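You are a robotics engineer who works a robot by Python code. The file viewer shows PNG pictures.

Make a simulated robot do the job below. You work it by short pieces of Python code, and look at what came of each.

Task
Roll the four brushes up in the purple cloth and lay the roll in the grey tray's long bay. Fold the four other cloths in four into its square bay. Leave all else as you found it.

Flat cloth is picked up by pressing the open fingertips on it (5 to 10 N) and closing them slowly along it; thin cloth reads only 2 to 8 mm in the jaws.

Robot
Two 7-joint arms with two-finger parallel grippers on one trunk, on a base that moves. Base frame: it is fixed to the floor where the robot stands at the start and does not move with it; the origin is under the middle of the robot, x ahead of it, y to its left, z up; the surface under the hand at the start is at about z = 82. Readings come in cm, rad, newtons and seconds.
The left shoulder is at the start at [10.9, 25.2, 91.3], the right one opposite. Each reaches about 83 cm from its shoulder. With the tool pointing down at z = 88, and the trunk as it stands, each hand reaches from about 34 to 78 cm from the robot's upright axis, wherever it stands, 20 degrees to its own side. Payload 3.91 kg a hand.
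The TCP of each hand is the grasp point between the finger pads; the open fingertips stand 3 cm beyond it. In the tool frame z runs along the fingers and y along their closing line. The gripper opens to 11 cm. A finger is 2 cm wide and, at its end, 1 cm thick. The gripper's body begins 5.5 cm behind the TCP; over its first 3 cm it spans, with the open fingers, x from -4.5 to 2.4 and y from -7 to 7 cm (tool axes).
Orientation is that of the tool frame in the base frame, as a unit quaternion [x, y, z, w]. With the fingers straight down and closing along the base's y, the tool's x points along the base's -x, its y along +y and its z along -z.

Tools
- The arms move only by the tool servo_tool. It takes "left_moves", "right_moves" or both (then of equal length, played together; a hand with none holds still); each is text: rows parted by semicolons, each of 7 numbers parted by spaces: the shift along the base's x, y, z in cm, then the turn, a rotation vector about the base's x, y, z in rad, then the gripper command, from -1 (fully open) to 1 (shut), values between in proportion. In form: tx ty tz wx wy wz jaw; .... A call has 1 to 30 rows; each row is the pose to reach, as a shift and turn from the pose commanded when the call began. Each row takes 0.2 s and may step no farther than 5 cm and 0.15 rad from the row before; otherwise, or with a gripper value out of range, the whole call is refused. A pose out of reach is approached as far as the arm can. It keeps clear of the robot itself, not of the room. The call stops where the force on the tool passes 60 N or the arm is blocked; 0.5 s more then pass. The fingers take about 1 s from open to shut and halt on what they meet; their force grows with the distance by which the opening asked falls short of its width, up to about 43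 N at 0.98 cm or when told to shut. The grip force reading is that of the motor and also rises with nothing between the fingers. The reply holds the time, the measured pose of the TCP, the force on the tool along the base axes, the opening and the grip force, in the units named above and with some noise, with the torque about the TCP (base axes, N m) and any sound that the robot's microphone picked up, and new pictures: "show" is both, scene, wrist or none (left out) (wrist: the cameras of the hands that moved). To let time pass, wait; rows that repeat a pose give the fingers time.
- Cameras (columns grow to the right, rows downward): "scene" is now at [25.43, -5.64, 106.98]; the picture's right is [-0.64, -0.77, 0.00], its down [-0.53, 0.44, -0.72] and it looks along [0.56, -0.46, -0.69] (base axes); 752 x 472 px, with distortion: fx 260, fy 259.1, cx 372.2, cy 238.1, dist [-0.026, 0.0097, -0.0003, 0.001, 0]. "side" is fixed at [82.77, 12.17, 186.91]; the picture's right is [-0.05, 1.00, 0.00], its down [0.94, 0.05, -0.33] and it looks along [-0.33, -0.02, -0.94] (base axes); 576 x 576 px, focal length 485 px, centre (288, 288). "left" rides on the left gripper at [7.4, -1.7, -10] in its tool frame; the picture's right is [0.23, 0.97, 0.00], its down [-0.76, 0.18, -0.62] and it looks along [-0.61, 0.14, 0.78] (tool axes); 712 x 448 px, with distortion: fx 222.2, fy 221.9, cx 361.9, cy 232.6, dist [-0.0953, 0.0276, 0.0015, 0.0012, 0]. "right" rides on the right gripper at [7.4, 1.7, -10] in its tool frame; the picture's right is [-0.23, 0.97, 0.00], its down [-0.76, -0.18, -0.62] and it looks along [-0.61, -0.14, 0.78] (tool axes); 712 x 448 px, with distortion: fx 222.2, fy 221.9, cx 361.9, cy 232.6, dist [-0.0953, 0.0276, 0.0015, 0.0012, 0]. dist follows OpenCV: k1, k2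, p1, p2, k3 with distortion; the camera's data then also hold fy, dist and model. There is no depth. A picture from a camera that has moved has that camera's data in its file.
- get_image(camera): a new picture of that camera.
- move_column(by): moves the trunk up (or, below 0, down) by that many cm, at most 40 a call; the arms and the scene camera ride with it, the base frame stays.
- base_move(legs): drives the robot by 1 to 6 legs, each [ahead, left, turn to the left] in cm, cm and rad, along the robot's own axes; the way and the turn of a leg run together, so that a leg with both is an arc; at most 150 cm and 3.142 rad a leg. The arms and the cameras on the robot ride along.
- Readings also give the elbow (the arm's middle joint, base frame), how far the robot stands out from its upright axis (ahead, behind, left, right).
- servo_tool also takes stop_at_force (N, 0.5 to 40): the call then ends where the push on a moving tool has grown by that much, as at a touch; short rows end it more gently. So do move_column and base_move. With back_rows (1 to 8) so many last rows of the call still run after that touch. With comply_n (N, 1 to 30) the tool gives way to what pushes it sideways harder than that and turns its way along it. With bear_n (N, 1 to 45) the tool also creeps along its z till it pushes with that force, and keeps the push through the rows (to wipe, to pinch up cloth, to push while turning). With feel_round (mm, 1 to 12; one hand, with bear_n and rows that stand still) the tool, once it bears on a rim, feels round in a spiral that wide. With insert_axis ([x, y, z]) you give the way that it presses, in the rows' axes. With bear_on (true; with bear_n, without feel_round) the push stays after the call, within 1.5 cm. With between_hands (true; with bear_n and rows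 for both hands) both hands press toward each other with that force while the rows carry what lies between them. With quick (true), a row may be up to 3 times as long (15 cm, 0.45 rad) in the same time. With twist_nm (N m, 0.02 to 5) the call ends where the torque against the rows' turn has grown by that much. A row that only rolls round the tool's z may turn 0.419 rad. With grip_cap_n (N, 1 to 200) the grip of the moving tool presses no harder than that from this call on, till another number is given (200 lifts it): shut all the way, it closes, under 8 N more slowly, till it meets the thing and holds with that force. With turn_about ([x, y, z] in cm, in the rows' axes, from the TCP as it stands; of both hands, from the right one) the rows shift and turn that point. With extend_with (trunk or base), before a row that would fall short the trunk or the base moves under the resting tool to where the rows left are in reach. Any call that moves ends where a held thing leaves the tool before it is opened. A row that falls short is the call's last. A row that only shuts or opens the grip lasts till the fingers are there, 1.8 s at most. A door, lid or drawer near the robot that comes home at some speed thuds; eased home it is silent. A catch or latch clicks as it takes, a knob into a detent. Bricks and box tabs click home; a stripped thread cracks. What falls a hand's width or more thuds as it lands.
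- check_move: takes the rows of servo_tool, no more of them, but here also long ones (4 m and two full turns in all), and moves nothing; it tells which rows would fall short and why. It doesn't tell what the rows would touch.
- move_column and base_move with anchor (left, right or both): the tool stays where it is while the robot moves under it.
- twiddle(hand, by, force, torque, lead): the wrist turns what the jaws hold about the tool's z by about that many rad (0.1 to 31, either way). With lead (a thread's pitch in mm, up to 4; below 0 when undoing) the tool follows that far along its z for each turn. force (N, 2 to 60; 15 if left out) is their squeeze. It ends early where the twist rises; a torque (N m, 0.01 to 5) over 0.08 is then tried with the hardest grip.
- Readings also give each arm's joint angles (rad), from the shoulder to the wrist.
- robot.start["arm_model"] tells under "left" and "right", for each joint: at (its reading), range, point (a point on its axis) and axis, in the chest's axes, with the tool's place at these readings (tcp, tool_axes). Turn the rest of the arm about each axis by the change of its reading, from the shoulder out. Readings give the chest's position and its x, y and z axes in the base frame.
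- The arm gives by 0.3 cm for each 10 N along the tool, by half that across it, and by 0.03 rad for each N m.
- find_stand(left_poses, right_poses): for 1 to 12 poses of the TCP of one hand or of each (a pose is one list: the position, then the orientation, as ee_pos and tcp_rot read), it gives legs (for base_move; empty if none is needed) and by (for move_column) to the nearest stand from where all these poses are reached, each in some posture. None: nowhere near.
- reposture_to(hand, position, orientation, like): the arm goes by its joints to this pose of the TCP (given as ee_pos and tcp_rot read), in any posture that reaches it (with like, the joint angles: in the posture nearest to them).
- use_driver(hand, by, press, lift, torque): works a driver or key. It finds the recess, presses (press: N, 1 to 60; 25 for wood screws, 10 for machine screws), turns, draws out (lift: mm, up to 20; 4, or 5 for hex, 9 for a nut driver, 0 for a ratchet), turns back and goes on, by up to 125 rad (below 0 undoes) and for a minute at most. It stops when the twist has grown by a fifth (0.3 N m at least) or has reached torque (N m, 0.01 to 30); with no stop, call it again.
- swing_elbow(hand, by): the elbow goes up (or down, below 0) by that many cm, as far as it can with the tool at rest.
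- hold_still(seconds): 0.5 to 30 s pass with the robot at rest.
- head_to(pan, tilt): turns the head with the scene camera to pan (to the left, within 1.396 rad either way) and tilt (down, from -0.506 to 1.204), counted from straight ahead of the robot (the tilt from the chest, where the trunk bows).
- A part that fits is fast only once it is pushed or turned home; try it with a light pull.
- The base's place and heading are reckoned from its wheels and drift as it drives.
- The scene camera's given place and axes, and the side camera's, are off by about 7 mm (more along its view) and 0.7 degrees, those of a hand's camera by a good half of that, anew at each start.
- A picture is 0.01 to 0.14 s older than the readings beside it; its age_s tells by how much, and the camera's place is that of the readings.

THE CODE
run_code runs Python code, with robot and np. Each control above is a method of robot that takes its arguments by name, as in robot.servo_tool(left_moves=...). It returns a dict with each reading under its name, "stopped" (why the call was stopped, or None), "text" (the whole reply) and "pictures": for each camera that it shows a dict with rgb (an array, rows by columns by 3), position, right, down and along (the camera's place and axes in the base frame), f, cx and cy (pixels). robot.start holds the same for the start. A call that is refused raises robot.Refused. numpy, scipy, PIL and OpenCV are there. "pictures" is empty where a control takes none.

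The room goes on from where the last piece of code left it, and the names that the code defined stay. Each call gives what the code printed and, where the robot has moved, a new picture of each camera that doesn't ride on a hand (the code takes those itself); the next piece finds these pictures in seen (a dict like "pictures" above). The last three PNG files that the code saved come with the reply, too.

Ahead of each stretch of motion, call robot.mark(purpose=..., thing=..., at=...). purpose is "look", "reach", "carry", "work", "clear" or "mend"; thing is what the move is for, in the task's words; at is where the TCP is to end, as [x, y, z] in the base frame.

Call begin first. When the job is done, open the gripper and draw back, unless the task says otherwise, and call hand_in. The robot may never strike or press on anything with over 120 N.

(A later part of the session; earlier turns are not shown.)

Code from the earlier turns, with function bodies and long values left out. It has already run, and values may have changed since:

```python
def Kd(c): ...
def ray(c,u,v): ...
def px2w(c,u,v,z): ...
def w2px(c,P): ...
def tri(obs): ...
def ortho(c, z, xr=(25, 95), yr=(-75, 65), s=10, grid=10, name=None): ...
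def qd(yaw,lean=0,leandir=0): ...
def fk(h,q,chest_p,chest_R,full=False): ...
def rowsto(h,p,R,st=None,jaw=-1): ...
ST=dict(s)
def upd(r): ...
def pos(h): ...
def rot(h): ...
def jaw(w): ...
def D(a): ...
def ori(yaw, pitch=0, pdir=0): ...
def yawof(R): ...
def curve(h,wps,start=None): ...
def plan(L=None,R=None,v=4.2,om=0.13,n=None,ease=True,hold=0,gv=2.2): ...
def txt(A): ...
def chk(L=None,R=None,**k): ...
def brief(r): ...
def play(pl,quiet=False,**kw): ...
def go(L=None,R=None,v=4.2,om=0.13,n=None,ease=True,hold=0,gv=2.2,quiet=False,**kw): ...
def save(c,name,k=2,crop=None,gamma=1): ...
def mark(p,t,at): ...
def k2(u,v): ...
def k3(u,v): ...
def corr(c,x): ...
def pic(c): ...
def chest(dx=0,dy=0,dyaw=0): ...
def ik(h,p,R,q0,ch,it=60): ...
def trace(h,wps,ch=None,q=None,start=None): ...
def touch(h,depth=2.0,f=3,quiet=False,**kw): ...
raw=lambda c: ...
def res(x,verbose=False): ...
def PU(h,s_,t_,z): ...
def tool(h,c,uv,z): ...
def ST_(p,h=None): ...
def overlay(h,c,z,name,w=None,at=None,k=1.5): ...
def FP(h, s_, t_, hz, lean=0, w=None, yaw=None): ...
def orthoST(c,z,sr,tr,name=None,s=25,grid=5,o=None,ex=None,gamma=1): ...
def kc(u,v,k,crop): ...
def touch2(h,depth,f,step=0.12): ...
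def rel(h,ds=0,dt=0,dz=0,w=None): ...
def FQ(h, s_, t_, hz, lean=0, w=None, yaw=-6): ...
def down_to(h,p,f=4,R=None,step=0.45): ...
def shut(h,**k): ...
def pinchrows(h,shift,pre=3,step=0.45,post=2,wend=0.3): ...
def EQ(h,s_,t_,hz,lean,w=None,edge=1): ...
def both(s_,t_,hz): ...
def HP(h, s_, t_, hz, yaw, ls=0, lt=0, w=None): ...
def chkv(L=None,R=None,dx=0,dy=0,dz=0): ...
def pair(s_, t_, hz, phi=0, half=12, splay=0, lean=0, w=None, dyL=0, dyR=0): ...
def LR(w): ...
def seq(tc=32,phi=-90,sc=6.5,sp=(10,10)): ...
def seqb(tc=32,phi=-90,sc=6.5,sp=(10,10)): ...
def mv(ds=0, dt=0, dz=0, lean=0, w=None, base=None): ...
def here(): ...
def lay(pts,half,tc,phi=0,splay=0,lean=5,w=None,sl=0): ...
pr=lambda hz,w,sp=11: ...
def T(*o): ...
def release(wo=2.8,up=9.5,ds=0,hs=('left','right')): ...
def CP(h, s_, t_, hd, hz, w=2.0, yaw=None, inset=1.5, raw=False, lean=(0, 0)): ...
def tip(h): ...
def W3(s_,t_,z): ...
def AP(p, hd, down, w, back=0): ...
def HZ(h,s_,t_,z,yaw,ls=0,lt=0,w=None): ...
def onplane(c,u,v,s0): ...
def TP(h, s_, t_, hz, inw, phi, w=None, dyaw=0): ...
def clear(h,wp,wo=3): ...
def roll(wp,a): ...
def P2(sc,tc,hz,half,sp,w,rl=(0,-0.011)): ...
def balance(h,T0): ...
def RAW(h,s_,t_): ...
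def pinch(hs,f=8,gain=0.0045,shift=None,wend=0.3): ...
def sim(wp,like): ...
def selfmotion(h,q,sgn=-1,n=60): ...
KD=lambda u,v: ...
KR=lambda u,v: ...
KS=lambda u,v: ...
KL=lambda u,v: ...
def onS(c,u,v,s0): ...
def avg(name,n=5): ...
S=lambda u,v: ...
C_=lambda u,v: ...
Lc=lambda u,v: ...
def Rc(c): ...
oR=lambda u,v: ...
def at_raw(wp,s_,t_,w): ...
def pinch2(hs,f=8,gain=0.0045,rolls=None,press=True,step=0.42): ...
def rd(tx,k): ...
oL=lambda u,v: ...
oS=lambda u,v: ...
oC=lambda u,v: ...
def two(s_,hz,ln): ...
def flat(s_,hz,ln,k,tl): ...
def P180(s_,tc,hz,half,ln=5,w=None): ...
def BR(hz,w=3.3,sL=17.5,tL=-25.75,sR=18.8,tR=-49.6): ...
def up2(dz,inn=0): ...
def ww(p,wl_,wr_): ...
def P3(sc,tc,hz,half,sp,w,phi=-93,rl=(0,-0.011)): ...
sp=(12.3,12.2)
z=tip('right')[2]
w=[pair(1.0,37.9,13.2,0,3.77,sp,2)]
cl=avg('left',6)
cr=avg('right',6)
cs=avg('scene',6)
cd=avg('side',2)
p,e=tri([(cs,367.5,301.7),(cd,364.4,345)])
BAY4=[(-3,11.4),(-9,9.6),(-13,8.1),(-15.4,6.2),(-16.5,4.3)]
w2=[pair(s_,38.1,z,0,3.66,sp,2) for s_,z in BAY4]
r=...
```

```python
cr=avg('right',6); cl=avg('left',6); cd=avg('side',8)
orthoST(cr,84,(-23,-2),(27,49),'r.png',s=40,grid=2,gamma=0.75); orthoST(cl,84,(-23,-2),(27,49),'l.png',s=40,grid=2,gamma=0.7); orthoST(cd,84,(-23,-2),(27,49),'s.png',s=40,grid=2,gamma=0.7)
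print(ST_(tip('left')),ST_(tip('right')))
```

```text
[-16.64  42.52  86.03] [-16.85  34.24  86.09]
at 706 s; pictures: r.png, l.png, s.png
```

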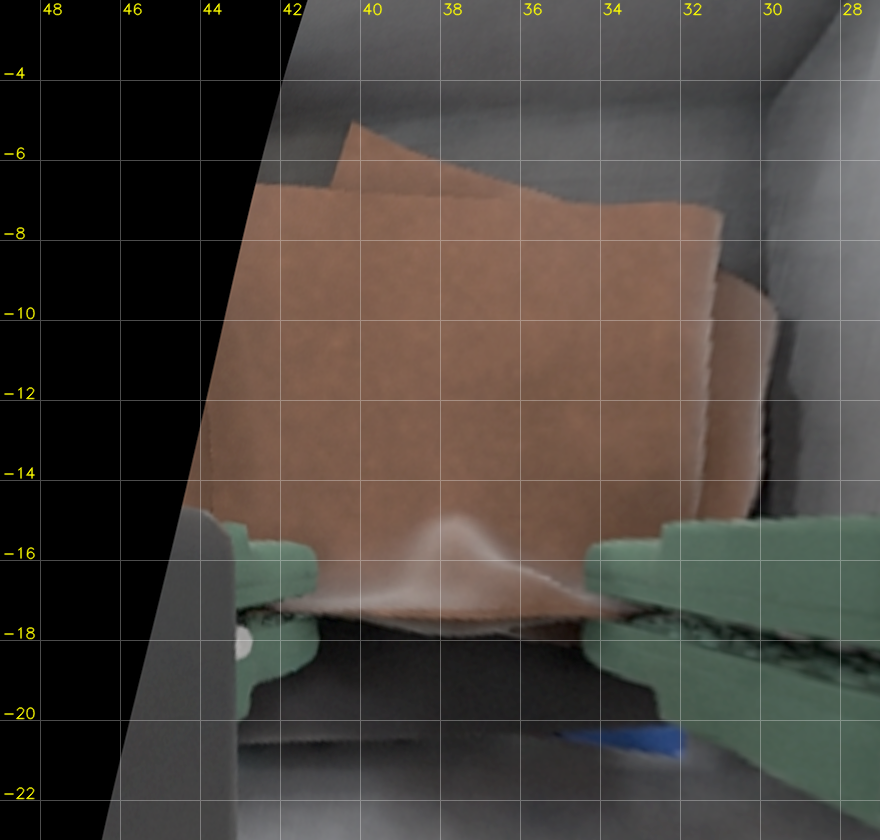

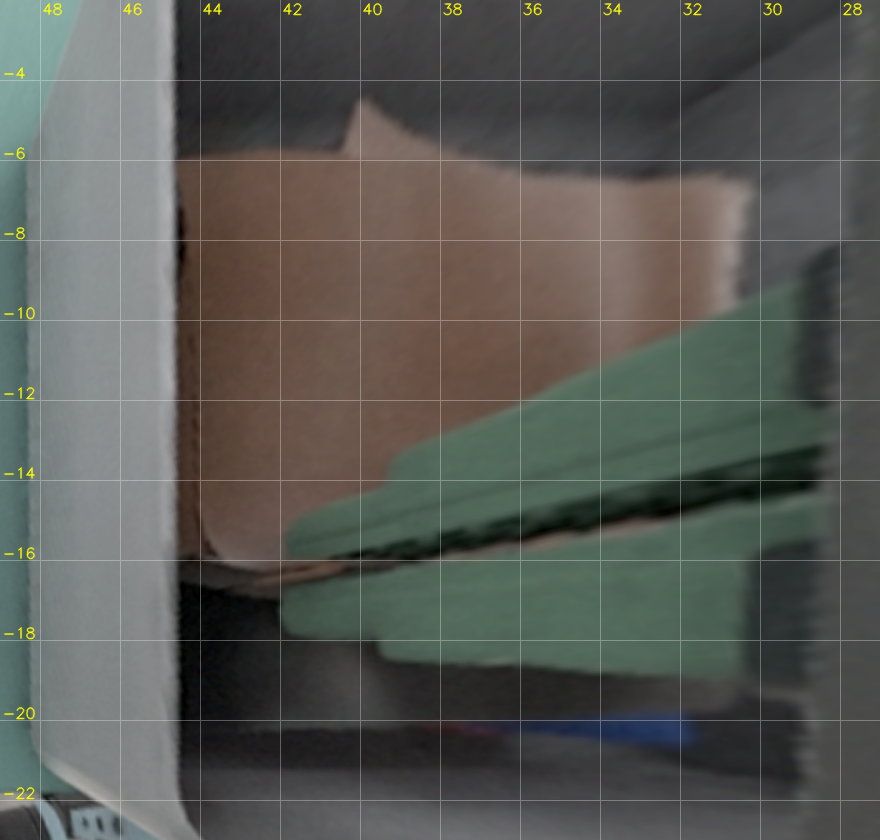

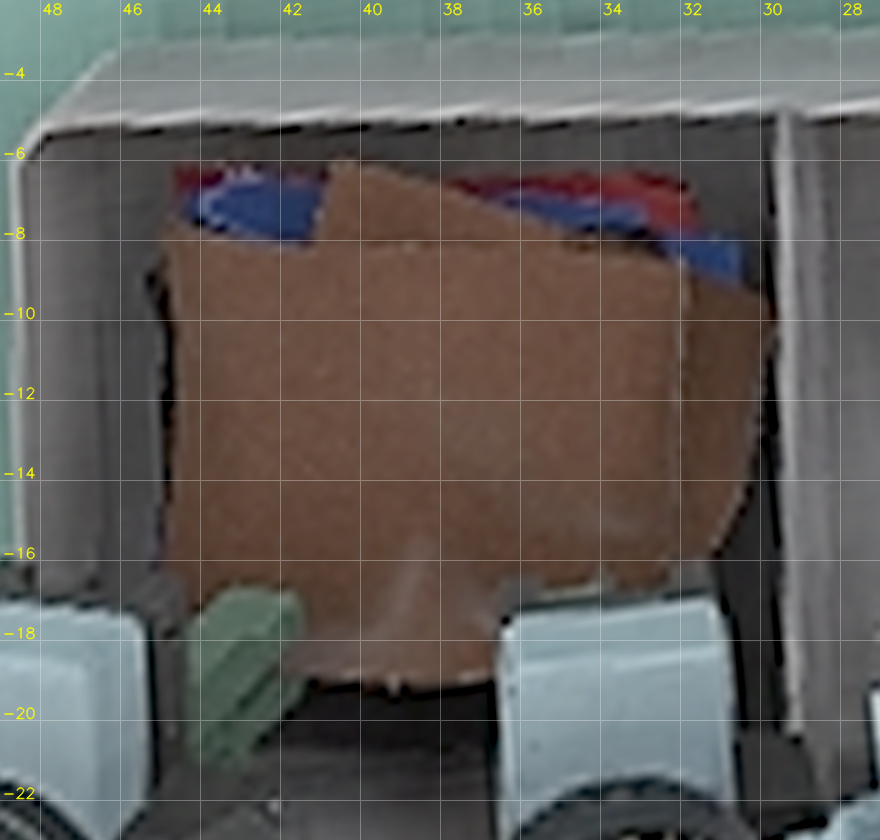

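```python
OUT=[(-14.2,7.4,3.58),(-11.2,11.3,3.58),(-8.6,15.3,3.58),(-5,18.6,3.6),(2,18.6,3.6),(8,15.8,3.6),(10.5,13.8,3.6)]
wo=[pair(s_,38.1,z,0,h_,sp,2 if s_<0 else 0) for s_,z,h_ in OUT]
wd=[pair(13.8,38.1,10.8,0,3.62,sp,0),pair(13,38.1,6,0,3.62,sp,0),pair(13,38.1,0.5,0,3.62,sp,0)]
print([(clear('left',a,1),clear('right',b,1)) for a,b in wo])
r=chk(**LR(wo+wd),v=2.6)
print(ST['left_grip_width'],ST['right_grip_width'])
```

```text
[(np.float64(4.61), np.float64(4.54)), (np.float64(7.54), np.float64(7.57)), (np.float64(11.01), np.float64(11.16)), (np.float64(13.96), np.float64(14.11)), (np.float64(14.12), np.float64(14.27)), (np.float64(14.03), np.float64(14.15)), (np.float64(14.34), np.float64(14.44))]
21 rows: every row is in reach
0.3 0.34
at 706 s; pictures: scene, side
```

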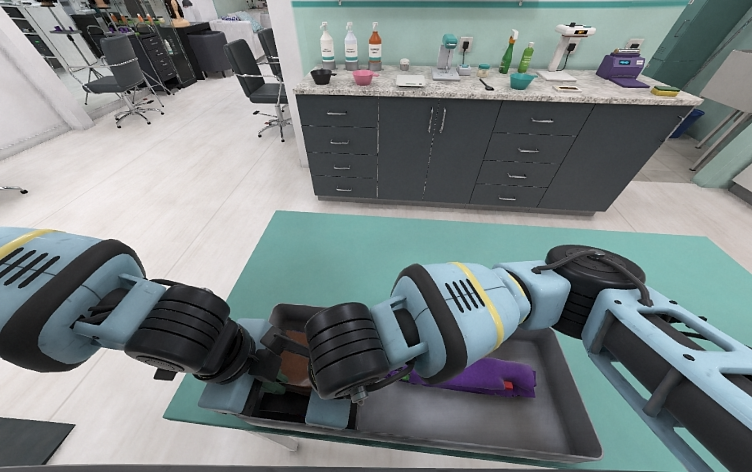

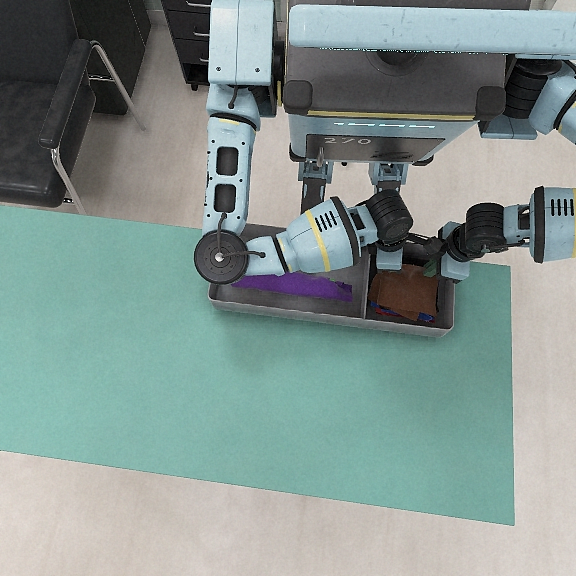

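```python
mark('mend','brown cloth',wo[-1][0][0]); r=go(**LR(wo),v=2.2)
cl=avg('left',8); cr=avg('right',4); cs=avg('scene',6)
save(cl,'l.png',6,(290,60,450,220),gamma=0.7); save(cr,'r.png',3,(220,0,520,260)); save(cs,'s.png',5,(240,200,410,430),gamma=0.75)
```

```text
t=709.7 stopped=None
  L p=[70.21 38.4  98.24] yaw=-95.9 F=[ 0.1 -1.5  0.7] w=0.30 g=26.4 q=[ 2.19  0.46 -1.93  1.38  1.97 -1.22 -0.85] el=[ 49.  63. 123.]
  R p=[68.91 28.76 98.49] yaw=-96.1 F=[-0.7  1.6  0.4] w=0.34 g=24.9 q=[ 1.83  0.12 -1.33  1.21 -1.7   1.54 -0.4 ] el=[ 51.  -0. 113.]
  left joints allow a turn about the tool's z of: [2.094, -4.189]
  right joints allow a turn about the tool's z of: [3.665, -2.618]
at 710 s; pictures: scene, side, l.png, r.png, s.png
```

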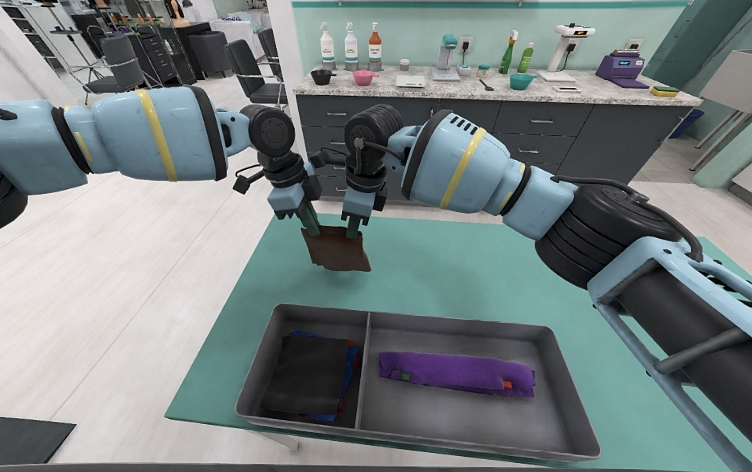

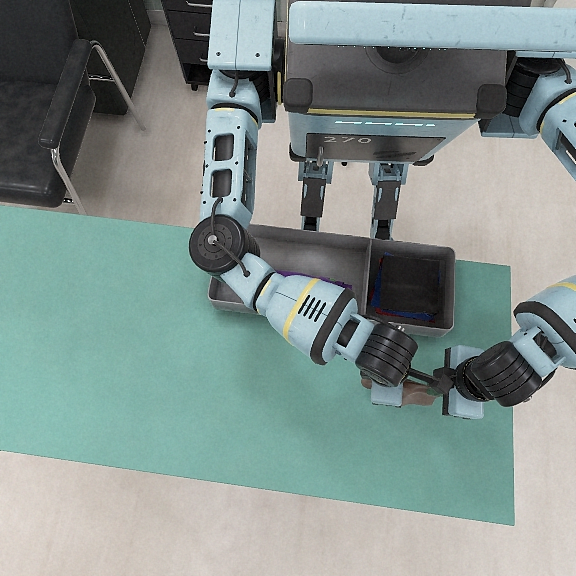

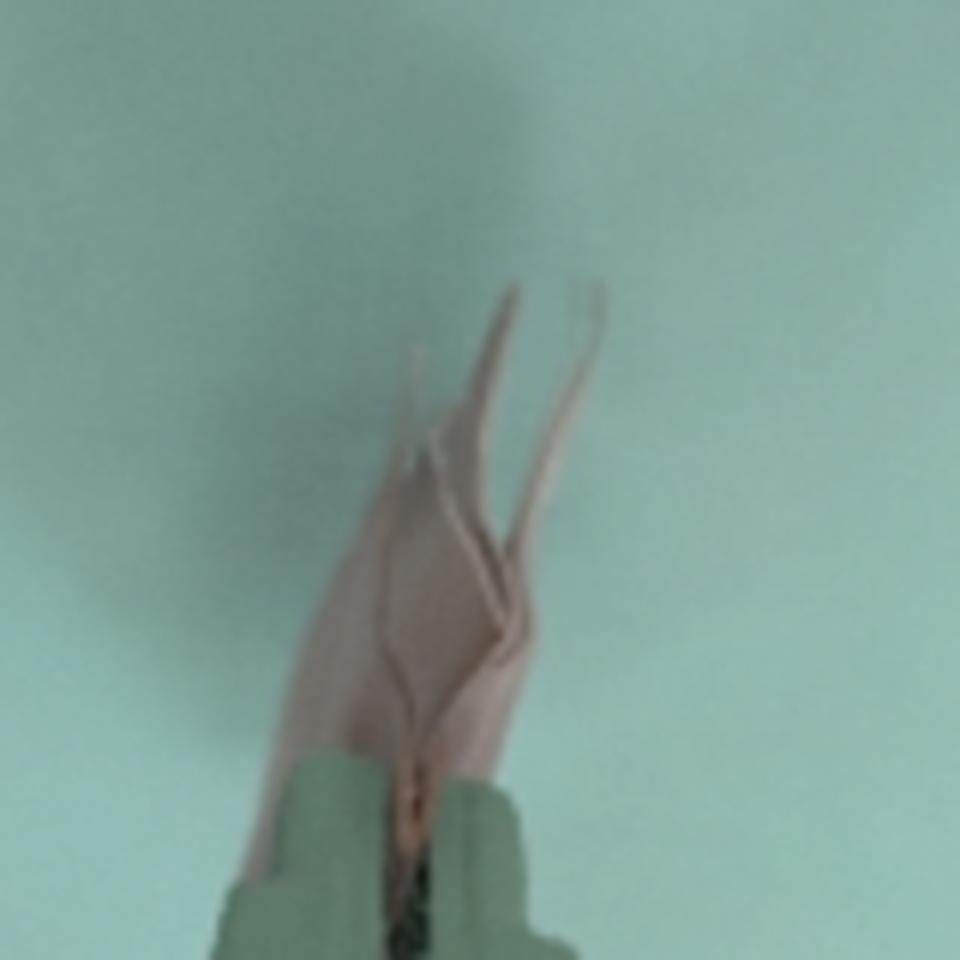

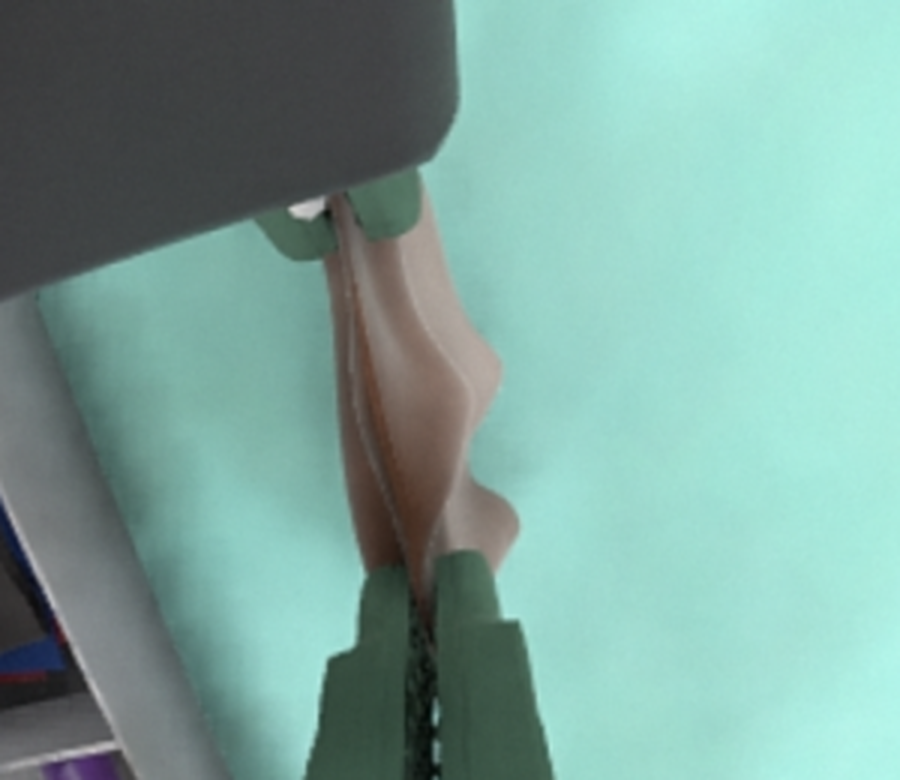

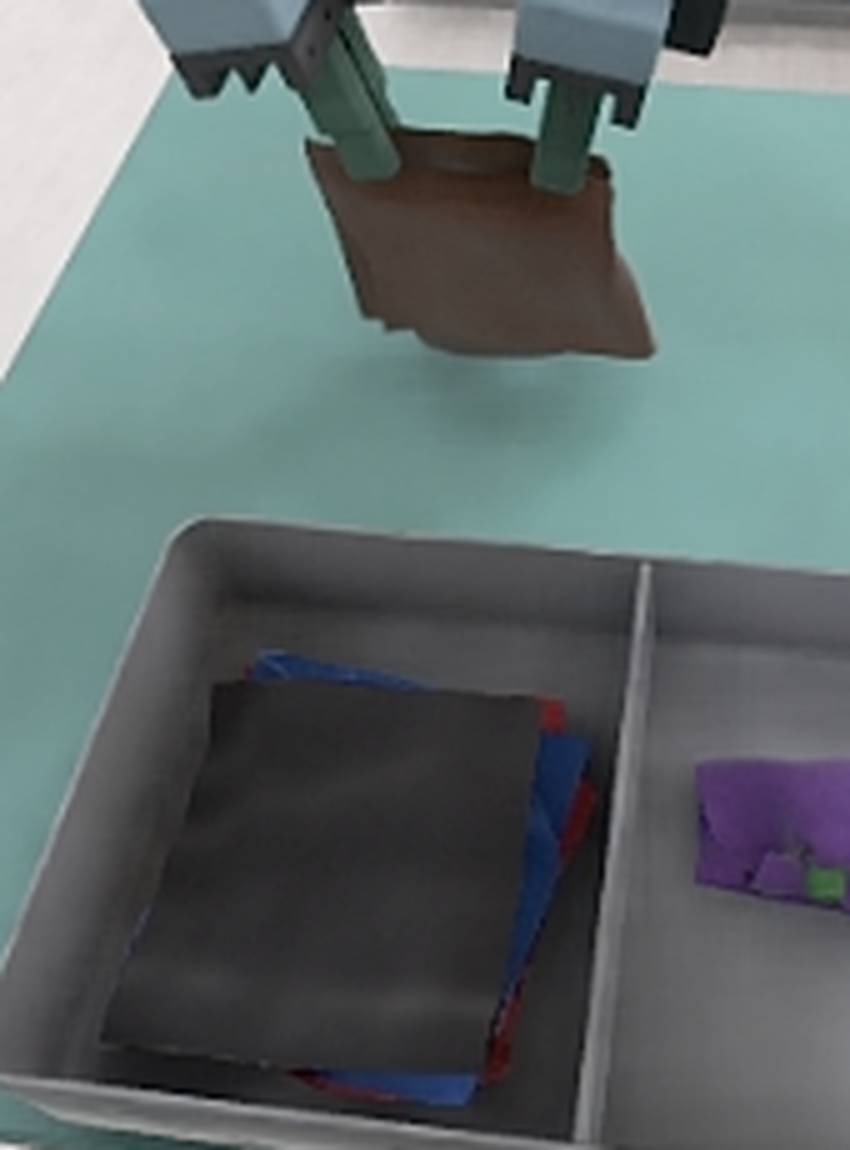

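```python
cd=avg('side',6); cs=avg('scene',12)
save(cs,'s.png',10,(295,220,385,285),gamma=0.65); save(cd,'d.png',9,(350,345,460,425),gamma=0.75)
def L6(x,y): return (cl,290+x/6,60+y/6)
tl=tip('left')
for nm,(x,y),sc in [('near outer',(417,345),(317,265.6)),('inner near',(455,410),(326,268.6)),('inner far',(515,285),(313,263.6)),('outer far',(598,285),(313,262))]:
    p,e=tri([L6(x,y),(cs,*sc)]); print(nm,(ST_(p)-ST_(tl)).round(1),e)
p,e=tri([(cs,371,270),(cd,361,381)]); print('lower right',(ST_(p)-ST_(tip('right'))).round(1),e)
```

```text
near outer [ -0.5   0.9 -10.9] [0.02, 0.02]
inner near [  0.5  -0.9 -13. ] [0.06, 0.06]
inner far [  0.7   2.2 -11.6] [0.2, 0.2]
outer far [  1.9   2.4 -12.2] [0.43, 0.43]
lower right [-1.1 -4.  -9.9] [0.17, 0.17]
at 712 s; pictures: s.png, d.png
```

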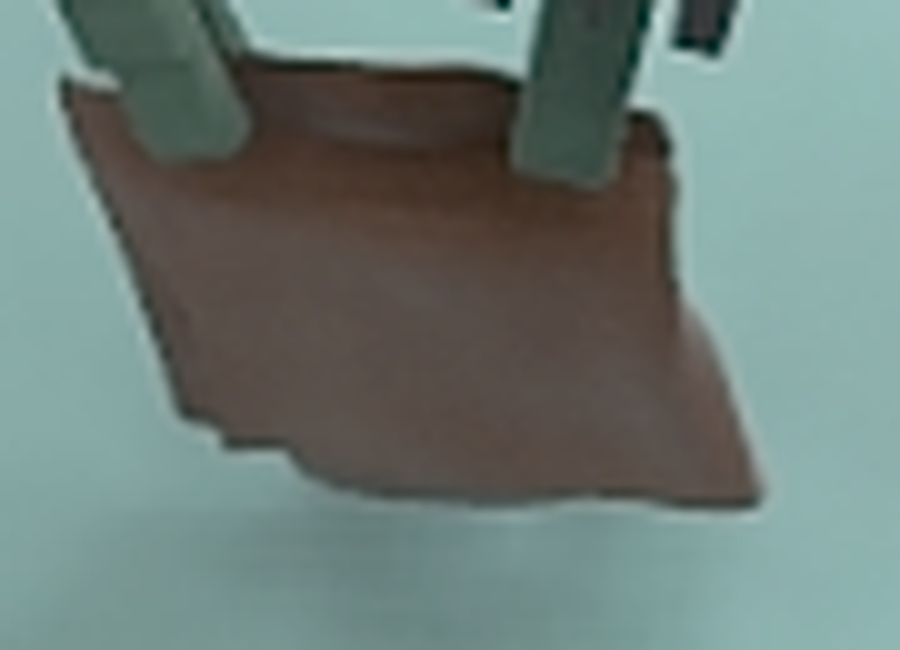

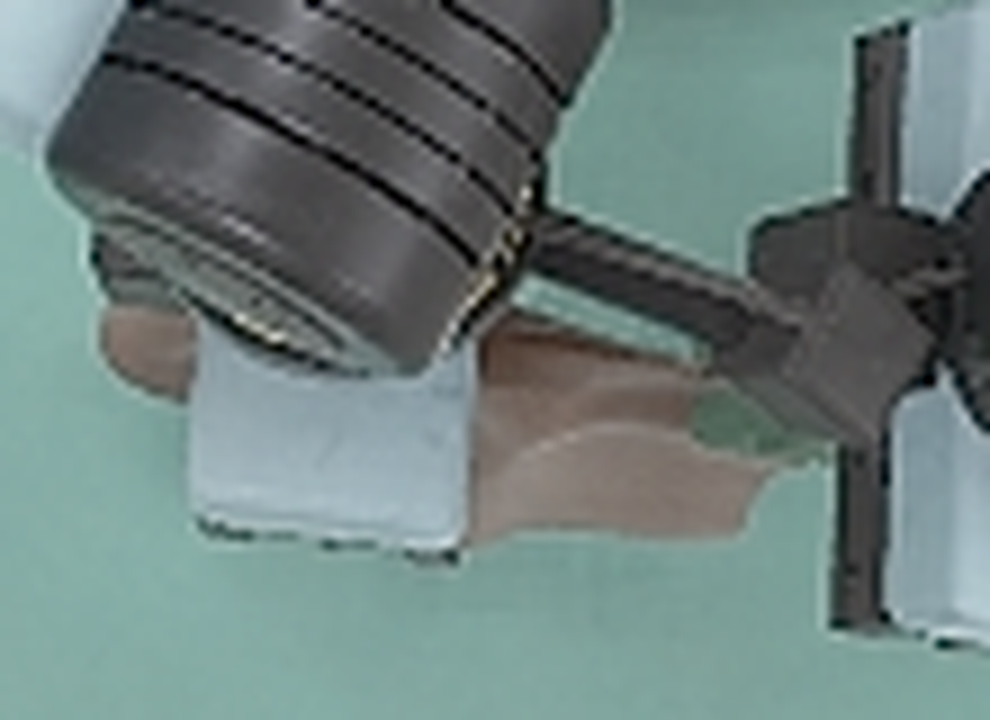

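```python
w=[pair(11.6,38.1,12.6,0,3.6,sp,0),pair(13.2,38.1,11.3,0,3.6,sp,0),pair(14.6,38.1,10.6,0,3.6,sp,0)]
r=chk(**LR(w))
if 'every row' in r['text']:
    mark('mend','brown cloth',w[-1][0][0]); r=go(**LR(w),v=0.9)
    cl=avg('left',6); cr=avg('right',4); cs=avg('scene',8)
    save(cl,'l.png',5,(270,60,470,220),gamma=0.7); save(cr,'r.png',3,(220,0,520,260)); save(cs,'s.png',9,(295,210,395,290),gamma=0.65)
```

```text
2 rows: every row is in reach
t=713.5 stopped=None
  L p=[74.24 37.94 95.19] yaw=-95.9 F=[ 0.2 -0.1  0.3] w=0.30 g=26.6 q=[ 2.1   0.35 -1.92  1.13  1.99 -1.22 -0.99] el=[ 50.  60. 120.]
  R p=[73.06 28.45 95.36] yaw=-96.1 F=[-1.   0.   0.4] w=0.34 g=24.7 q=[ 1.81  0.03 -1.35  0.96 -1.72  1.47 -0.57] el=[ 51.   2. 112.]
  left joints allow a turn about the tool's z of: [1.92, -4.189]
  right joints allow a turn about the tool's z of: [3.665, -2.443]
at 714 s; pictures: scene, side, l.png, r.png, s.png
```

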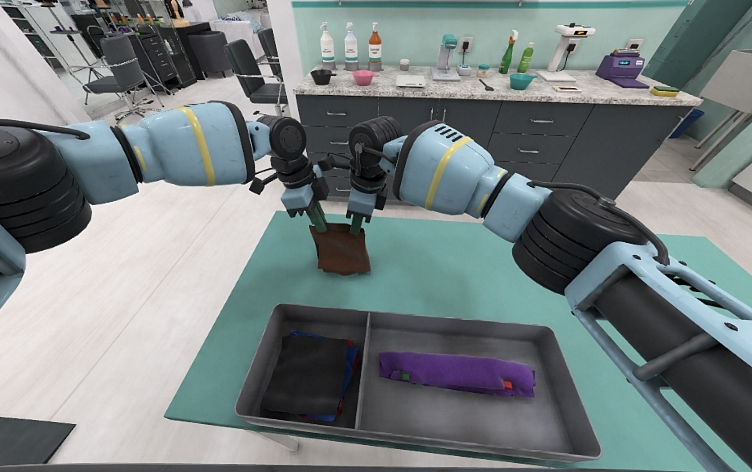

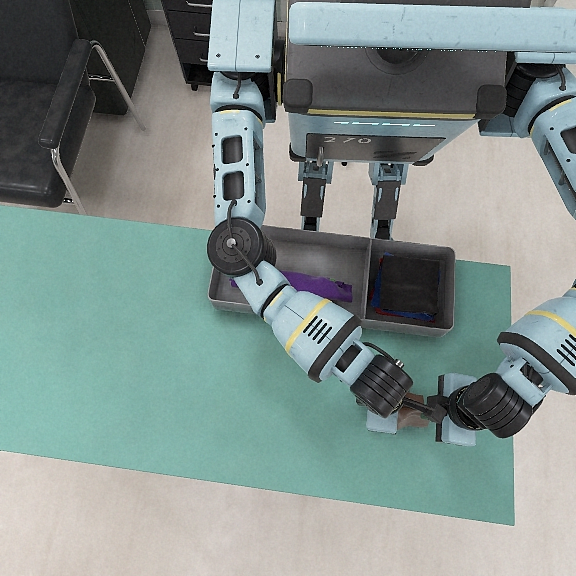

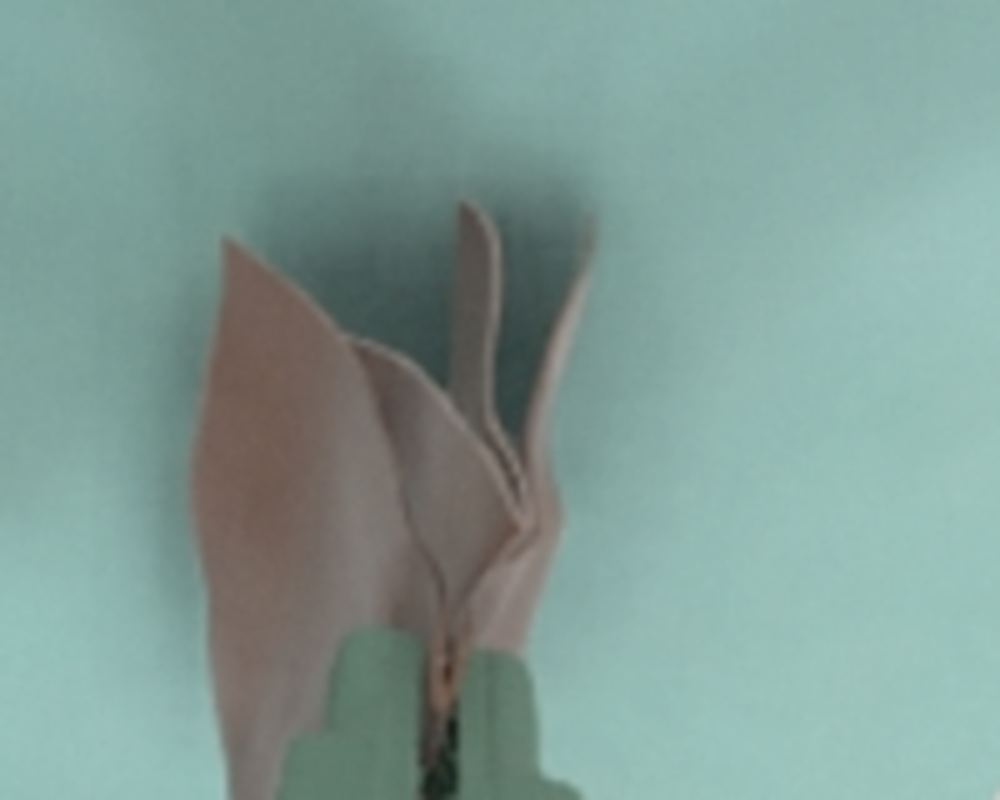

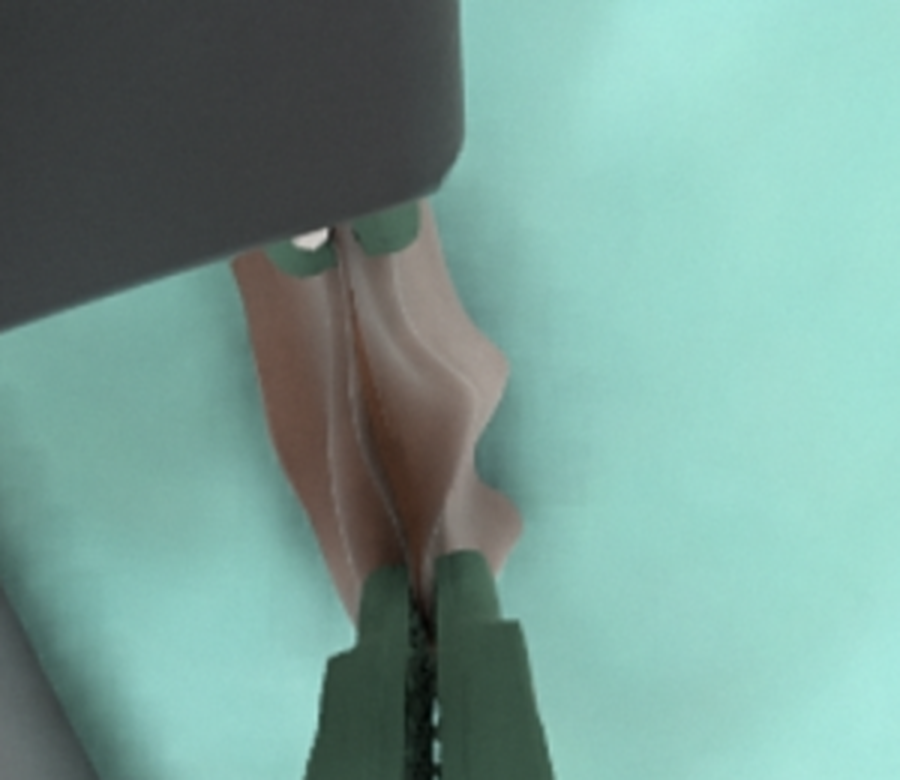

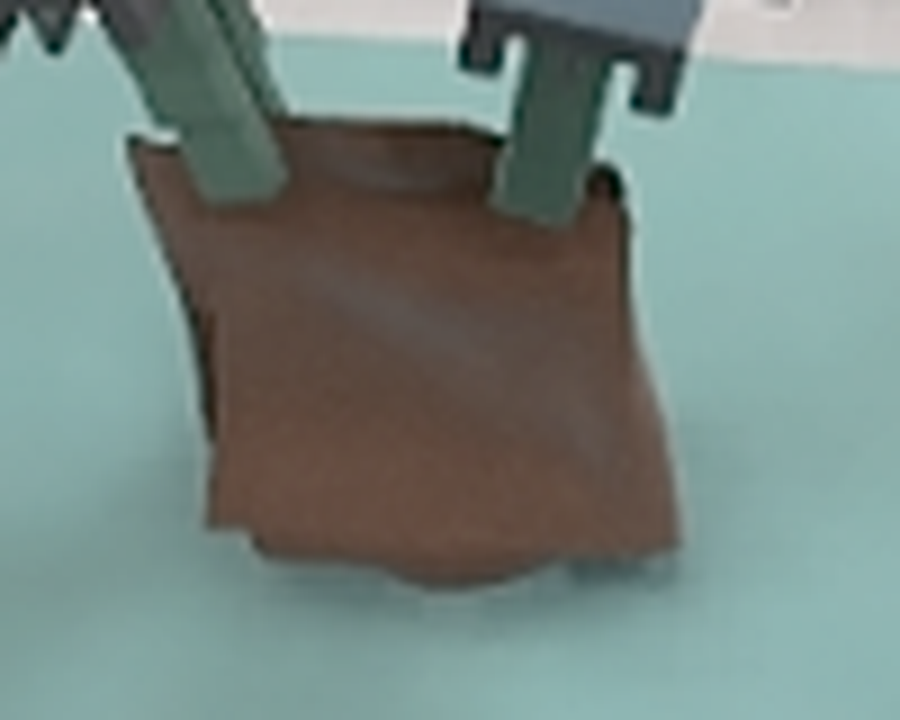

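```python
w=[pair(13.9,38.1,10.0,0,3.6,sp,0),pair(13.1,38.1,9.3,0,3.6,sp,0),pair(12.6,38.1,8.4,0,3.6,sp,0)]
mark('mend','brown cloth',w[-1][0][0]); r=go(**LR(w),v=0.7)
def looks():
    cl=avg('left',5); cr=avg('right',4); cs=avg('scene',8)
    save(cl,'l.png',4,(230,60,510,250),gamma=0.7); save(cr,'r.png',3,(200,0,540,280)); save(cs,'s.png',8,(285,210,405,310),gamma=0.65)
looks()
```

```text
t=715.5 stopped=None
  L p=[72.23 38.08 93.01] yaw=-95.9 F=[0.1 0.2 0.2] w=0.30 g=26.4 q=[ 2.1   0.4  -1.97  1.25  1.98 -1.15 -0.94] el=[ 50.  61. 120.]
  R p=[70.92 28.65 93.12] yaw=-95.7 F=[-0.6  0.   0.8] w=0.34 g=25.4 q=[ 1.77  0.08 -1.37  1.09 -1.74  1.44 -0.5 ] el=[ 51.   1. 110.]
  left joints allow a turn about the tool's z of: [2.094, -4.189]
  right joints allow a turn about the tool's z of: [3.491, -2.443]
at 716 s; pictures: scene, side, l.png, r.png, s.png
```

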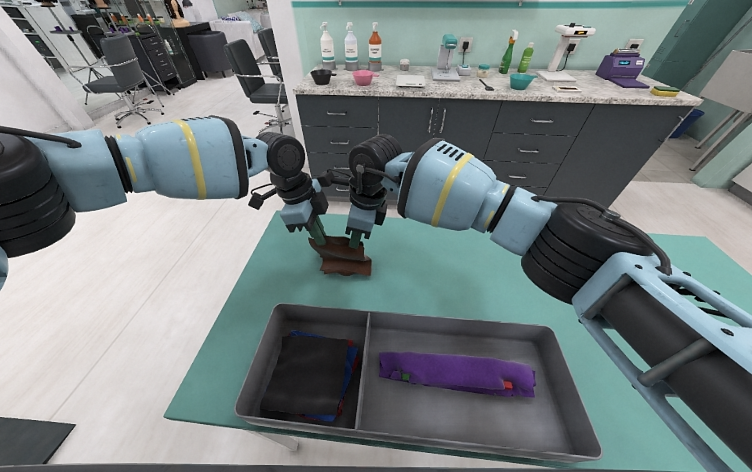

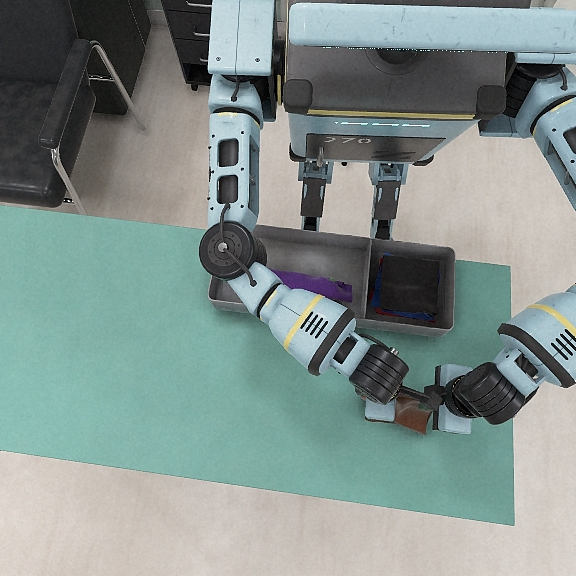

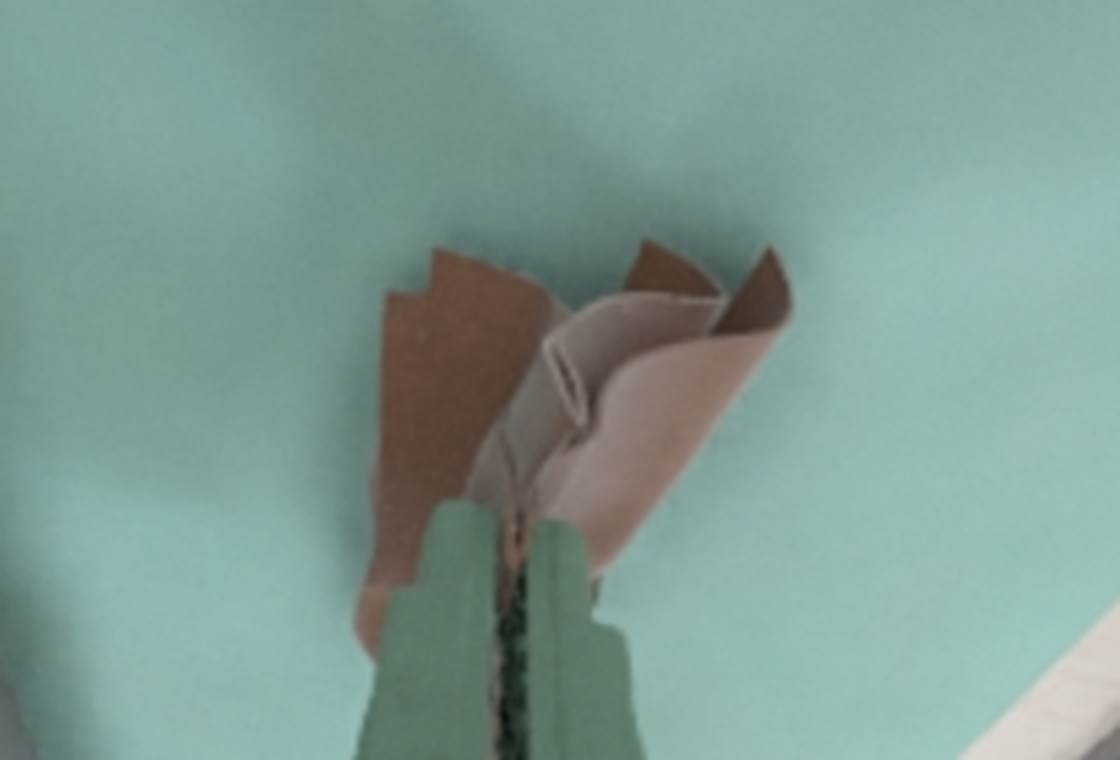

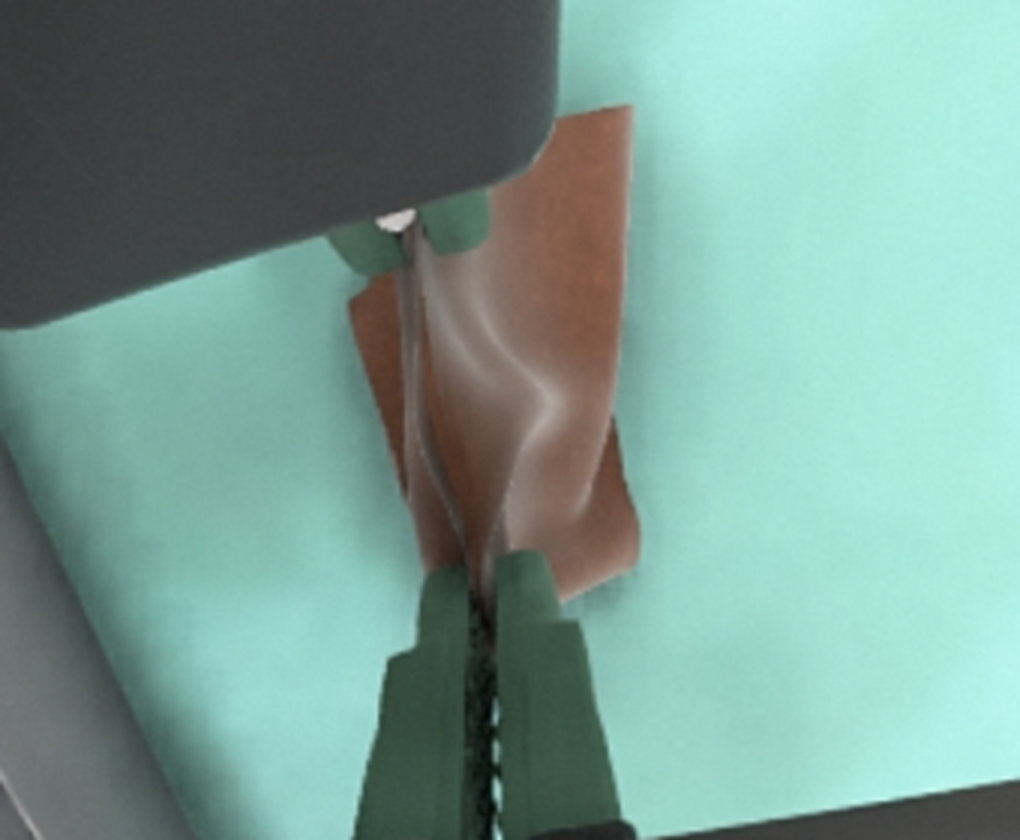

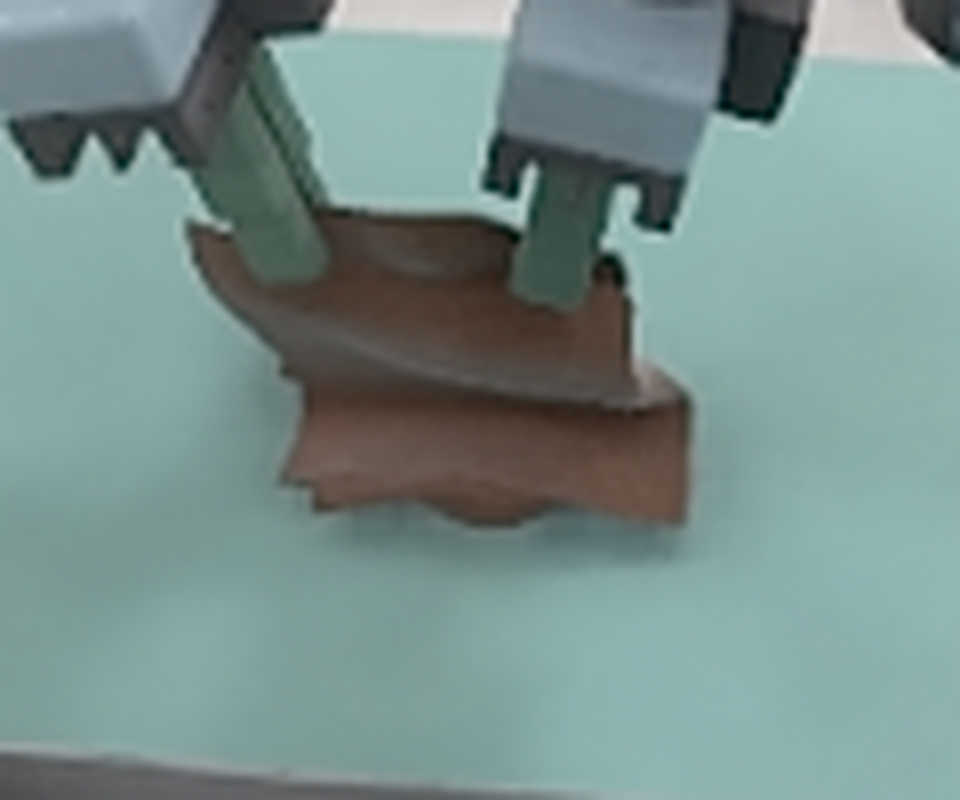

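```python
cl=avg('left',6); cs=avg('scene',8)
orthoST(cl,81.9,(5,23),(30,50),'l.png',s=45,grid=1,gamma=0.7); orthoST(cs,81.9,(5,23),(26,48),'s.png',s=42,grid=1,gamma=0.7)
print(ST_(tip('left')),ST_(tip('right')))
```

```text
[12.5  42.49 90.08] [12.18 34.25 90.19]
at 716 s; pictures: l.png, s.png
```

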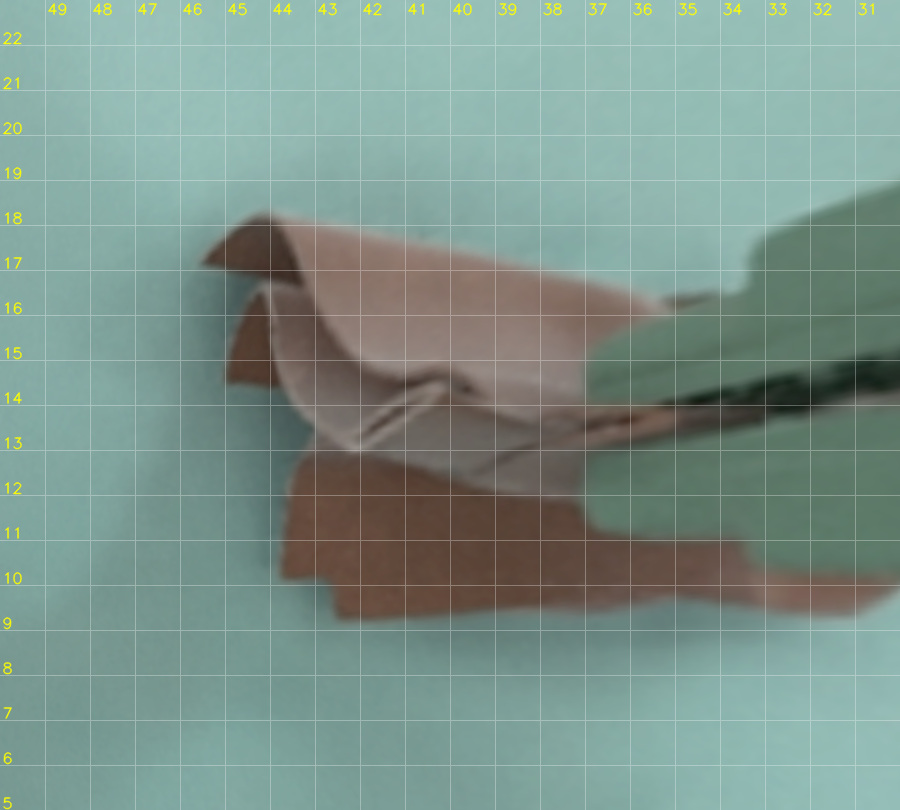

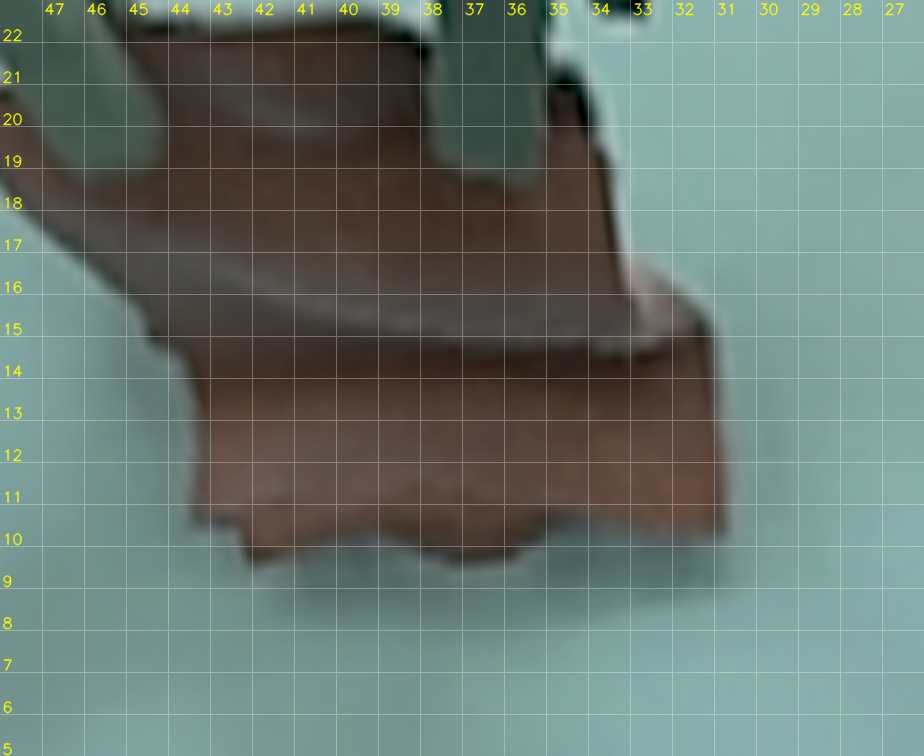

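```python
UP=[(13.3,38.1,11.5),(12,38.2,15.5),(6,38.7,19.2),(-2,39.3,19.7),(-5.9,39.5,18.6),(-6.2,39.6,15.6)]
wu=[pair(s_,t_,z,0,3.6,sp,0) for s_,t_,z in UP]
DN=[(-6.4,39.6,14.3),(-7.2,38.4,13.2),(-8.3,37.2,12.2),(-10.9,37.2,10.0),(-13.8,37.3,7.1),(-16.3,37.4,4.3)]
wd=[pair(s_,t_,z,0,3.56,sp,l_) for (s_,t_,z),l_ in zip(DN,(0,0,1,2,2,2))]
print([(clear('left',a,1),clear('right',b,1)) for a,b in wu+wd])
r=chk(**LR(wu+wd),v=2.4)
if 'every row' in r['text']:
    mark('mend','brown cloth',wu[-1][0][0]); r=go(**LR(wu),v=2.2)
    cl=avg('left',6); cr=avg('right',4); cs=avg('scene',8)
    save(cl,'l.png',4,(230,40,510,250),gamma=0.7); save(cr,'r.png',3,(200,0,540,280)); save(cs,'s.png',6,(230,250,400,420),gamma=0.65)
```

```text
[(np.float64(15.34), np.float64(15.46)), (np.float64(16.58), np.float64(16.68)), (np.float64(15.91), np.float64(16.05)), (np.float64(14.99), np.float64(15.14)), (np.float64(13.88), np.float64(14.03)), (np.float64(10.88), np.float64(11.04)), (np.float64(9.59), np.float64(9.75)), (np.float64(8.58), np.float64(8.73)), (np.float64(7.9), np.float64(8.05)), (np.float64(7.03), np.float64(6.01)), (np.float64(5.17), np.float64(3.75)), (np.float64(3.11), np.float64(2.8))]
21 rows: every row is in reach
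t=719.1 stopped=None
  L p=[ 53.68  41.57 100.15] yaw=-96.0 F=[ 0.  -0.4  0.4] w=0.30 g=26.8 q=[ 2.38  0.81 -2.    2.13  1.85 -1.12 -0.47] el=[ 42.  73. 126.]
  R p=[ 52.49  32.12 100.32] yaw=-96.0 F=[-0.8  0.3  0.7] w=0.34 g=25.5 q=[ 1.83  0.16 -1.36  1.83 -1.71  1.58  0.17] el=[ 51.  -2. 113.]
  left joints allow a turn about the tool's z of: [2.443, -3.665]
  right joints allow a turn about the tool's z of: [2.967, -3.142]
at 719 s; pictures: scene, side, l.png, r.png, s.png
```

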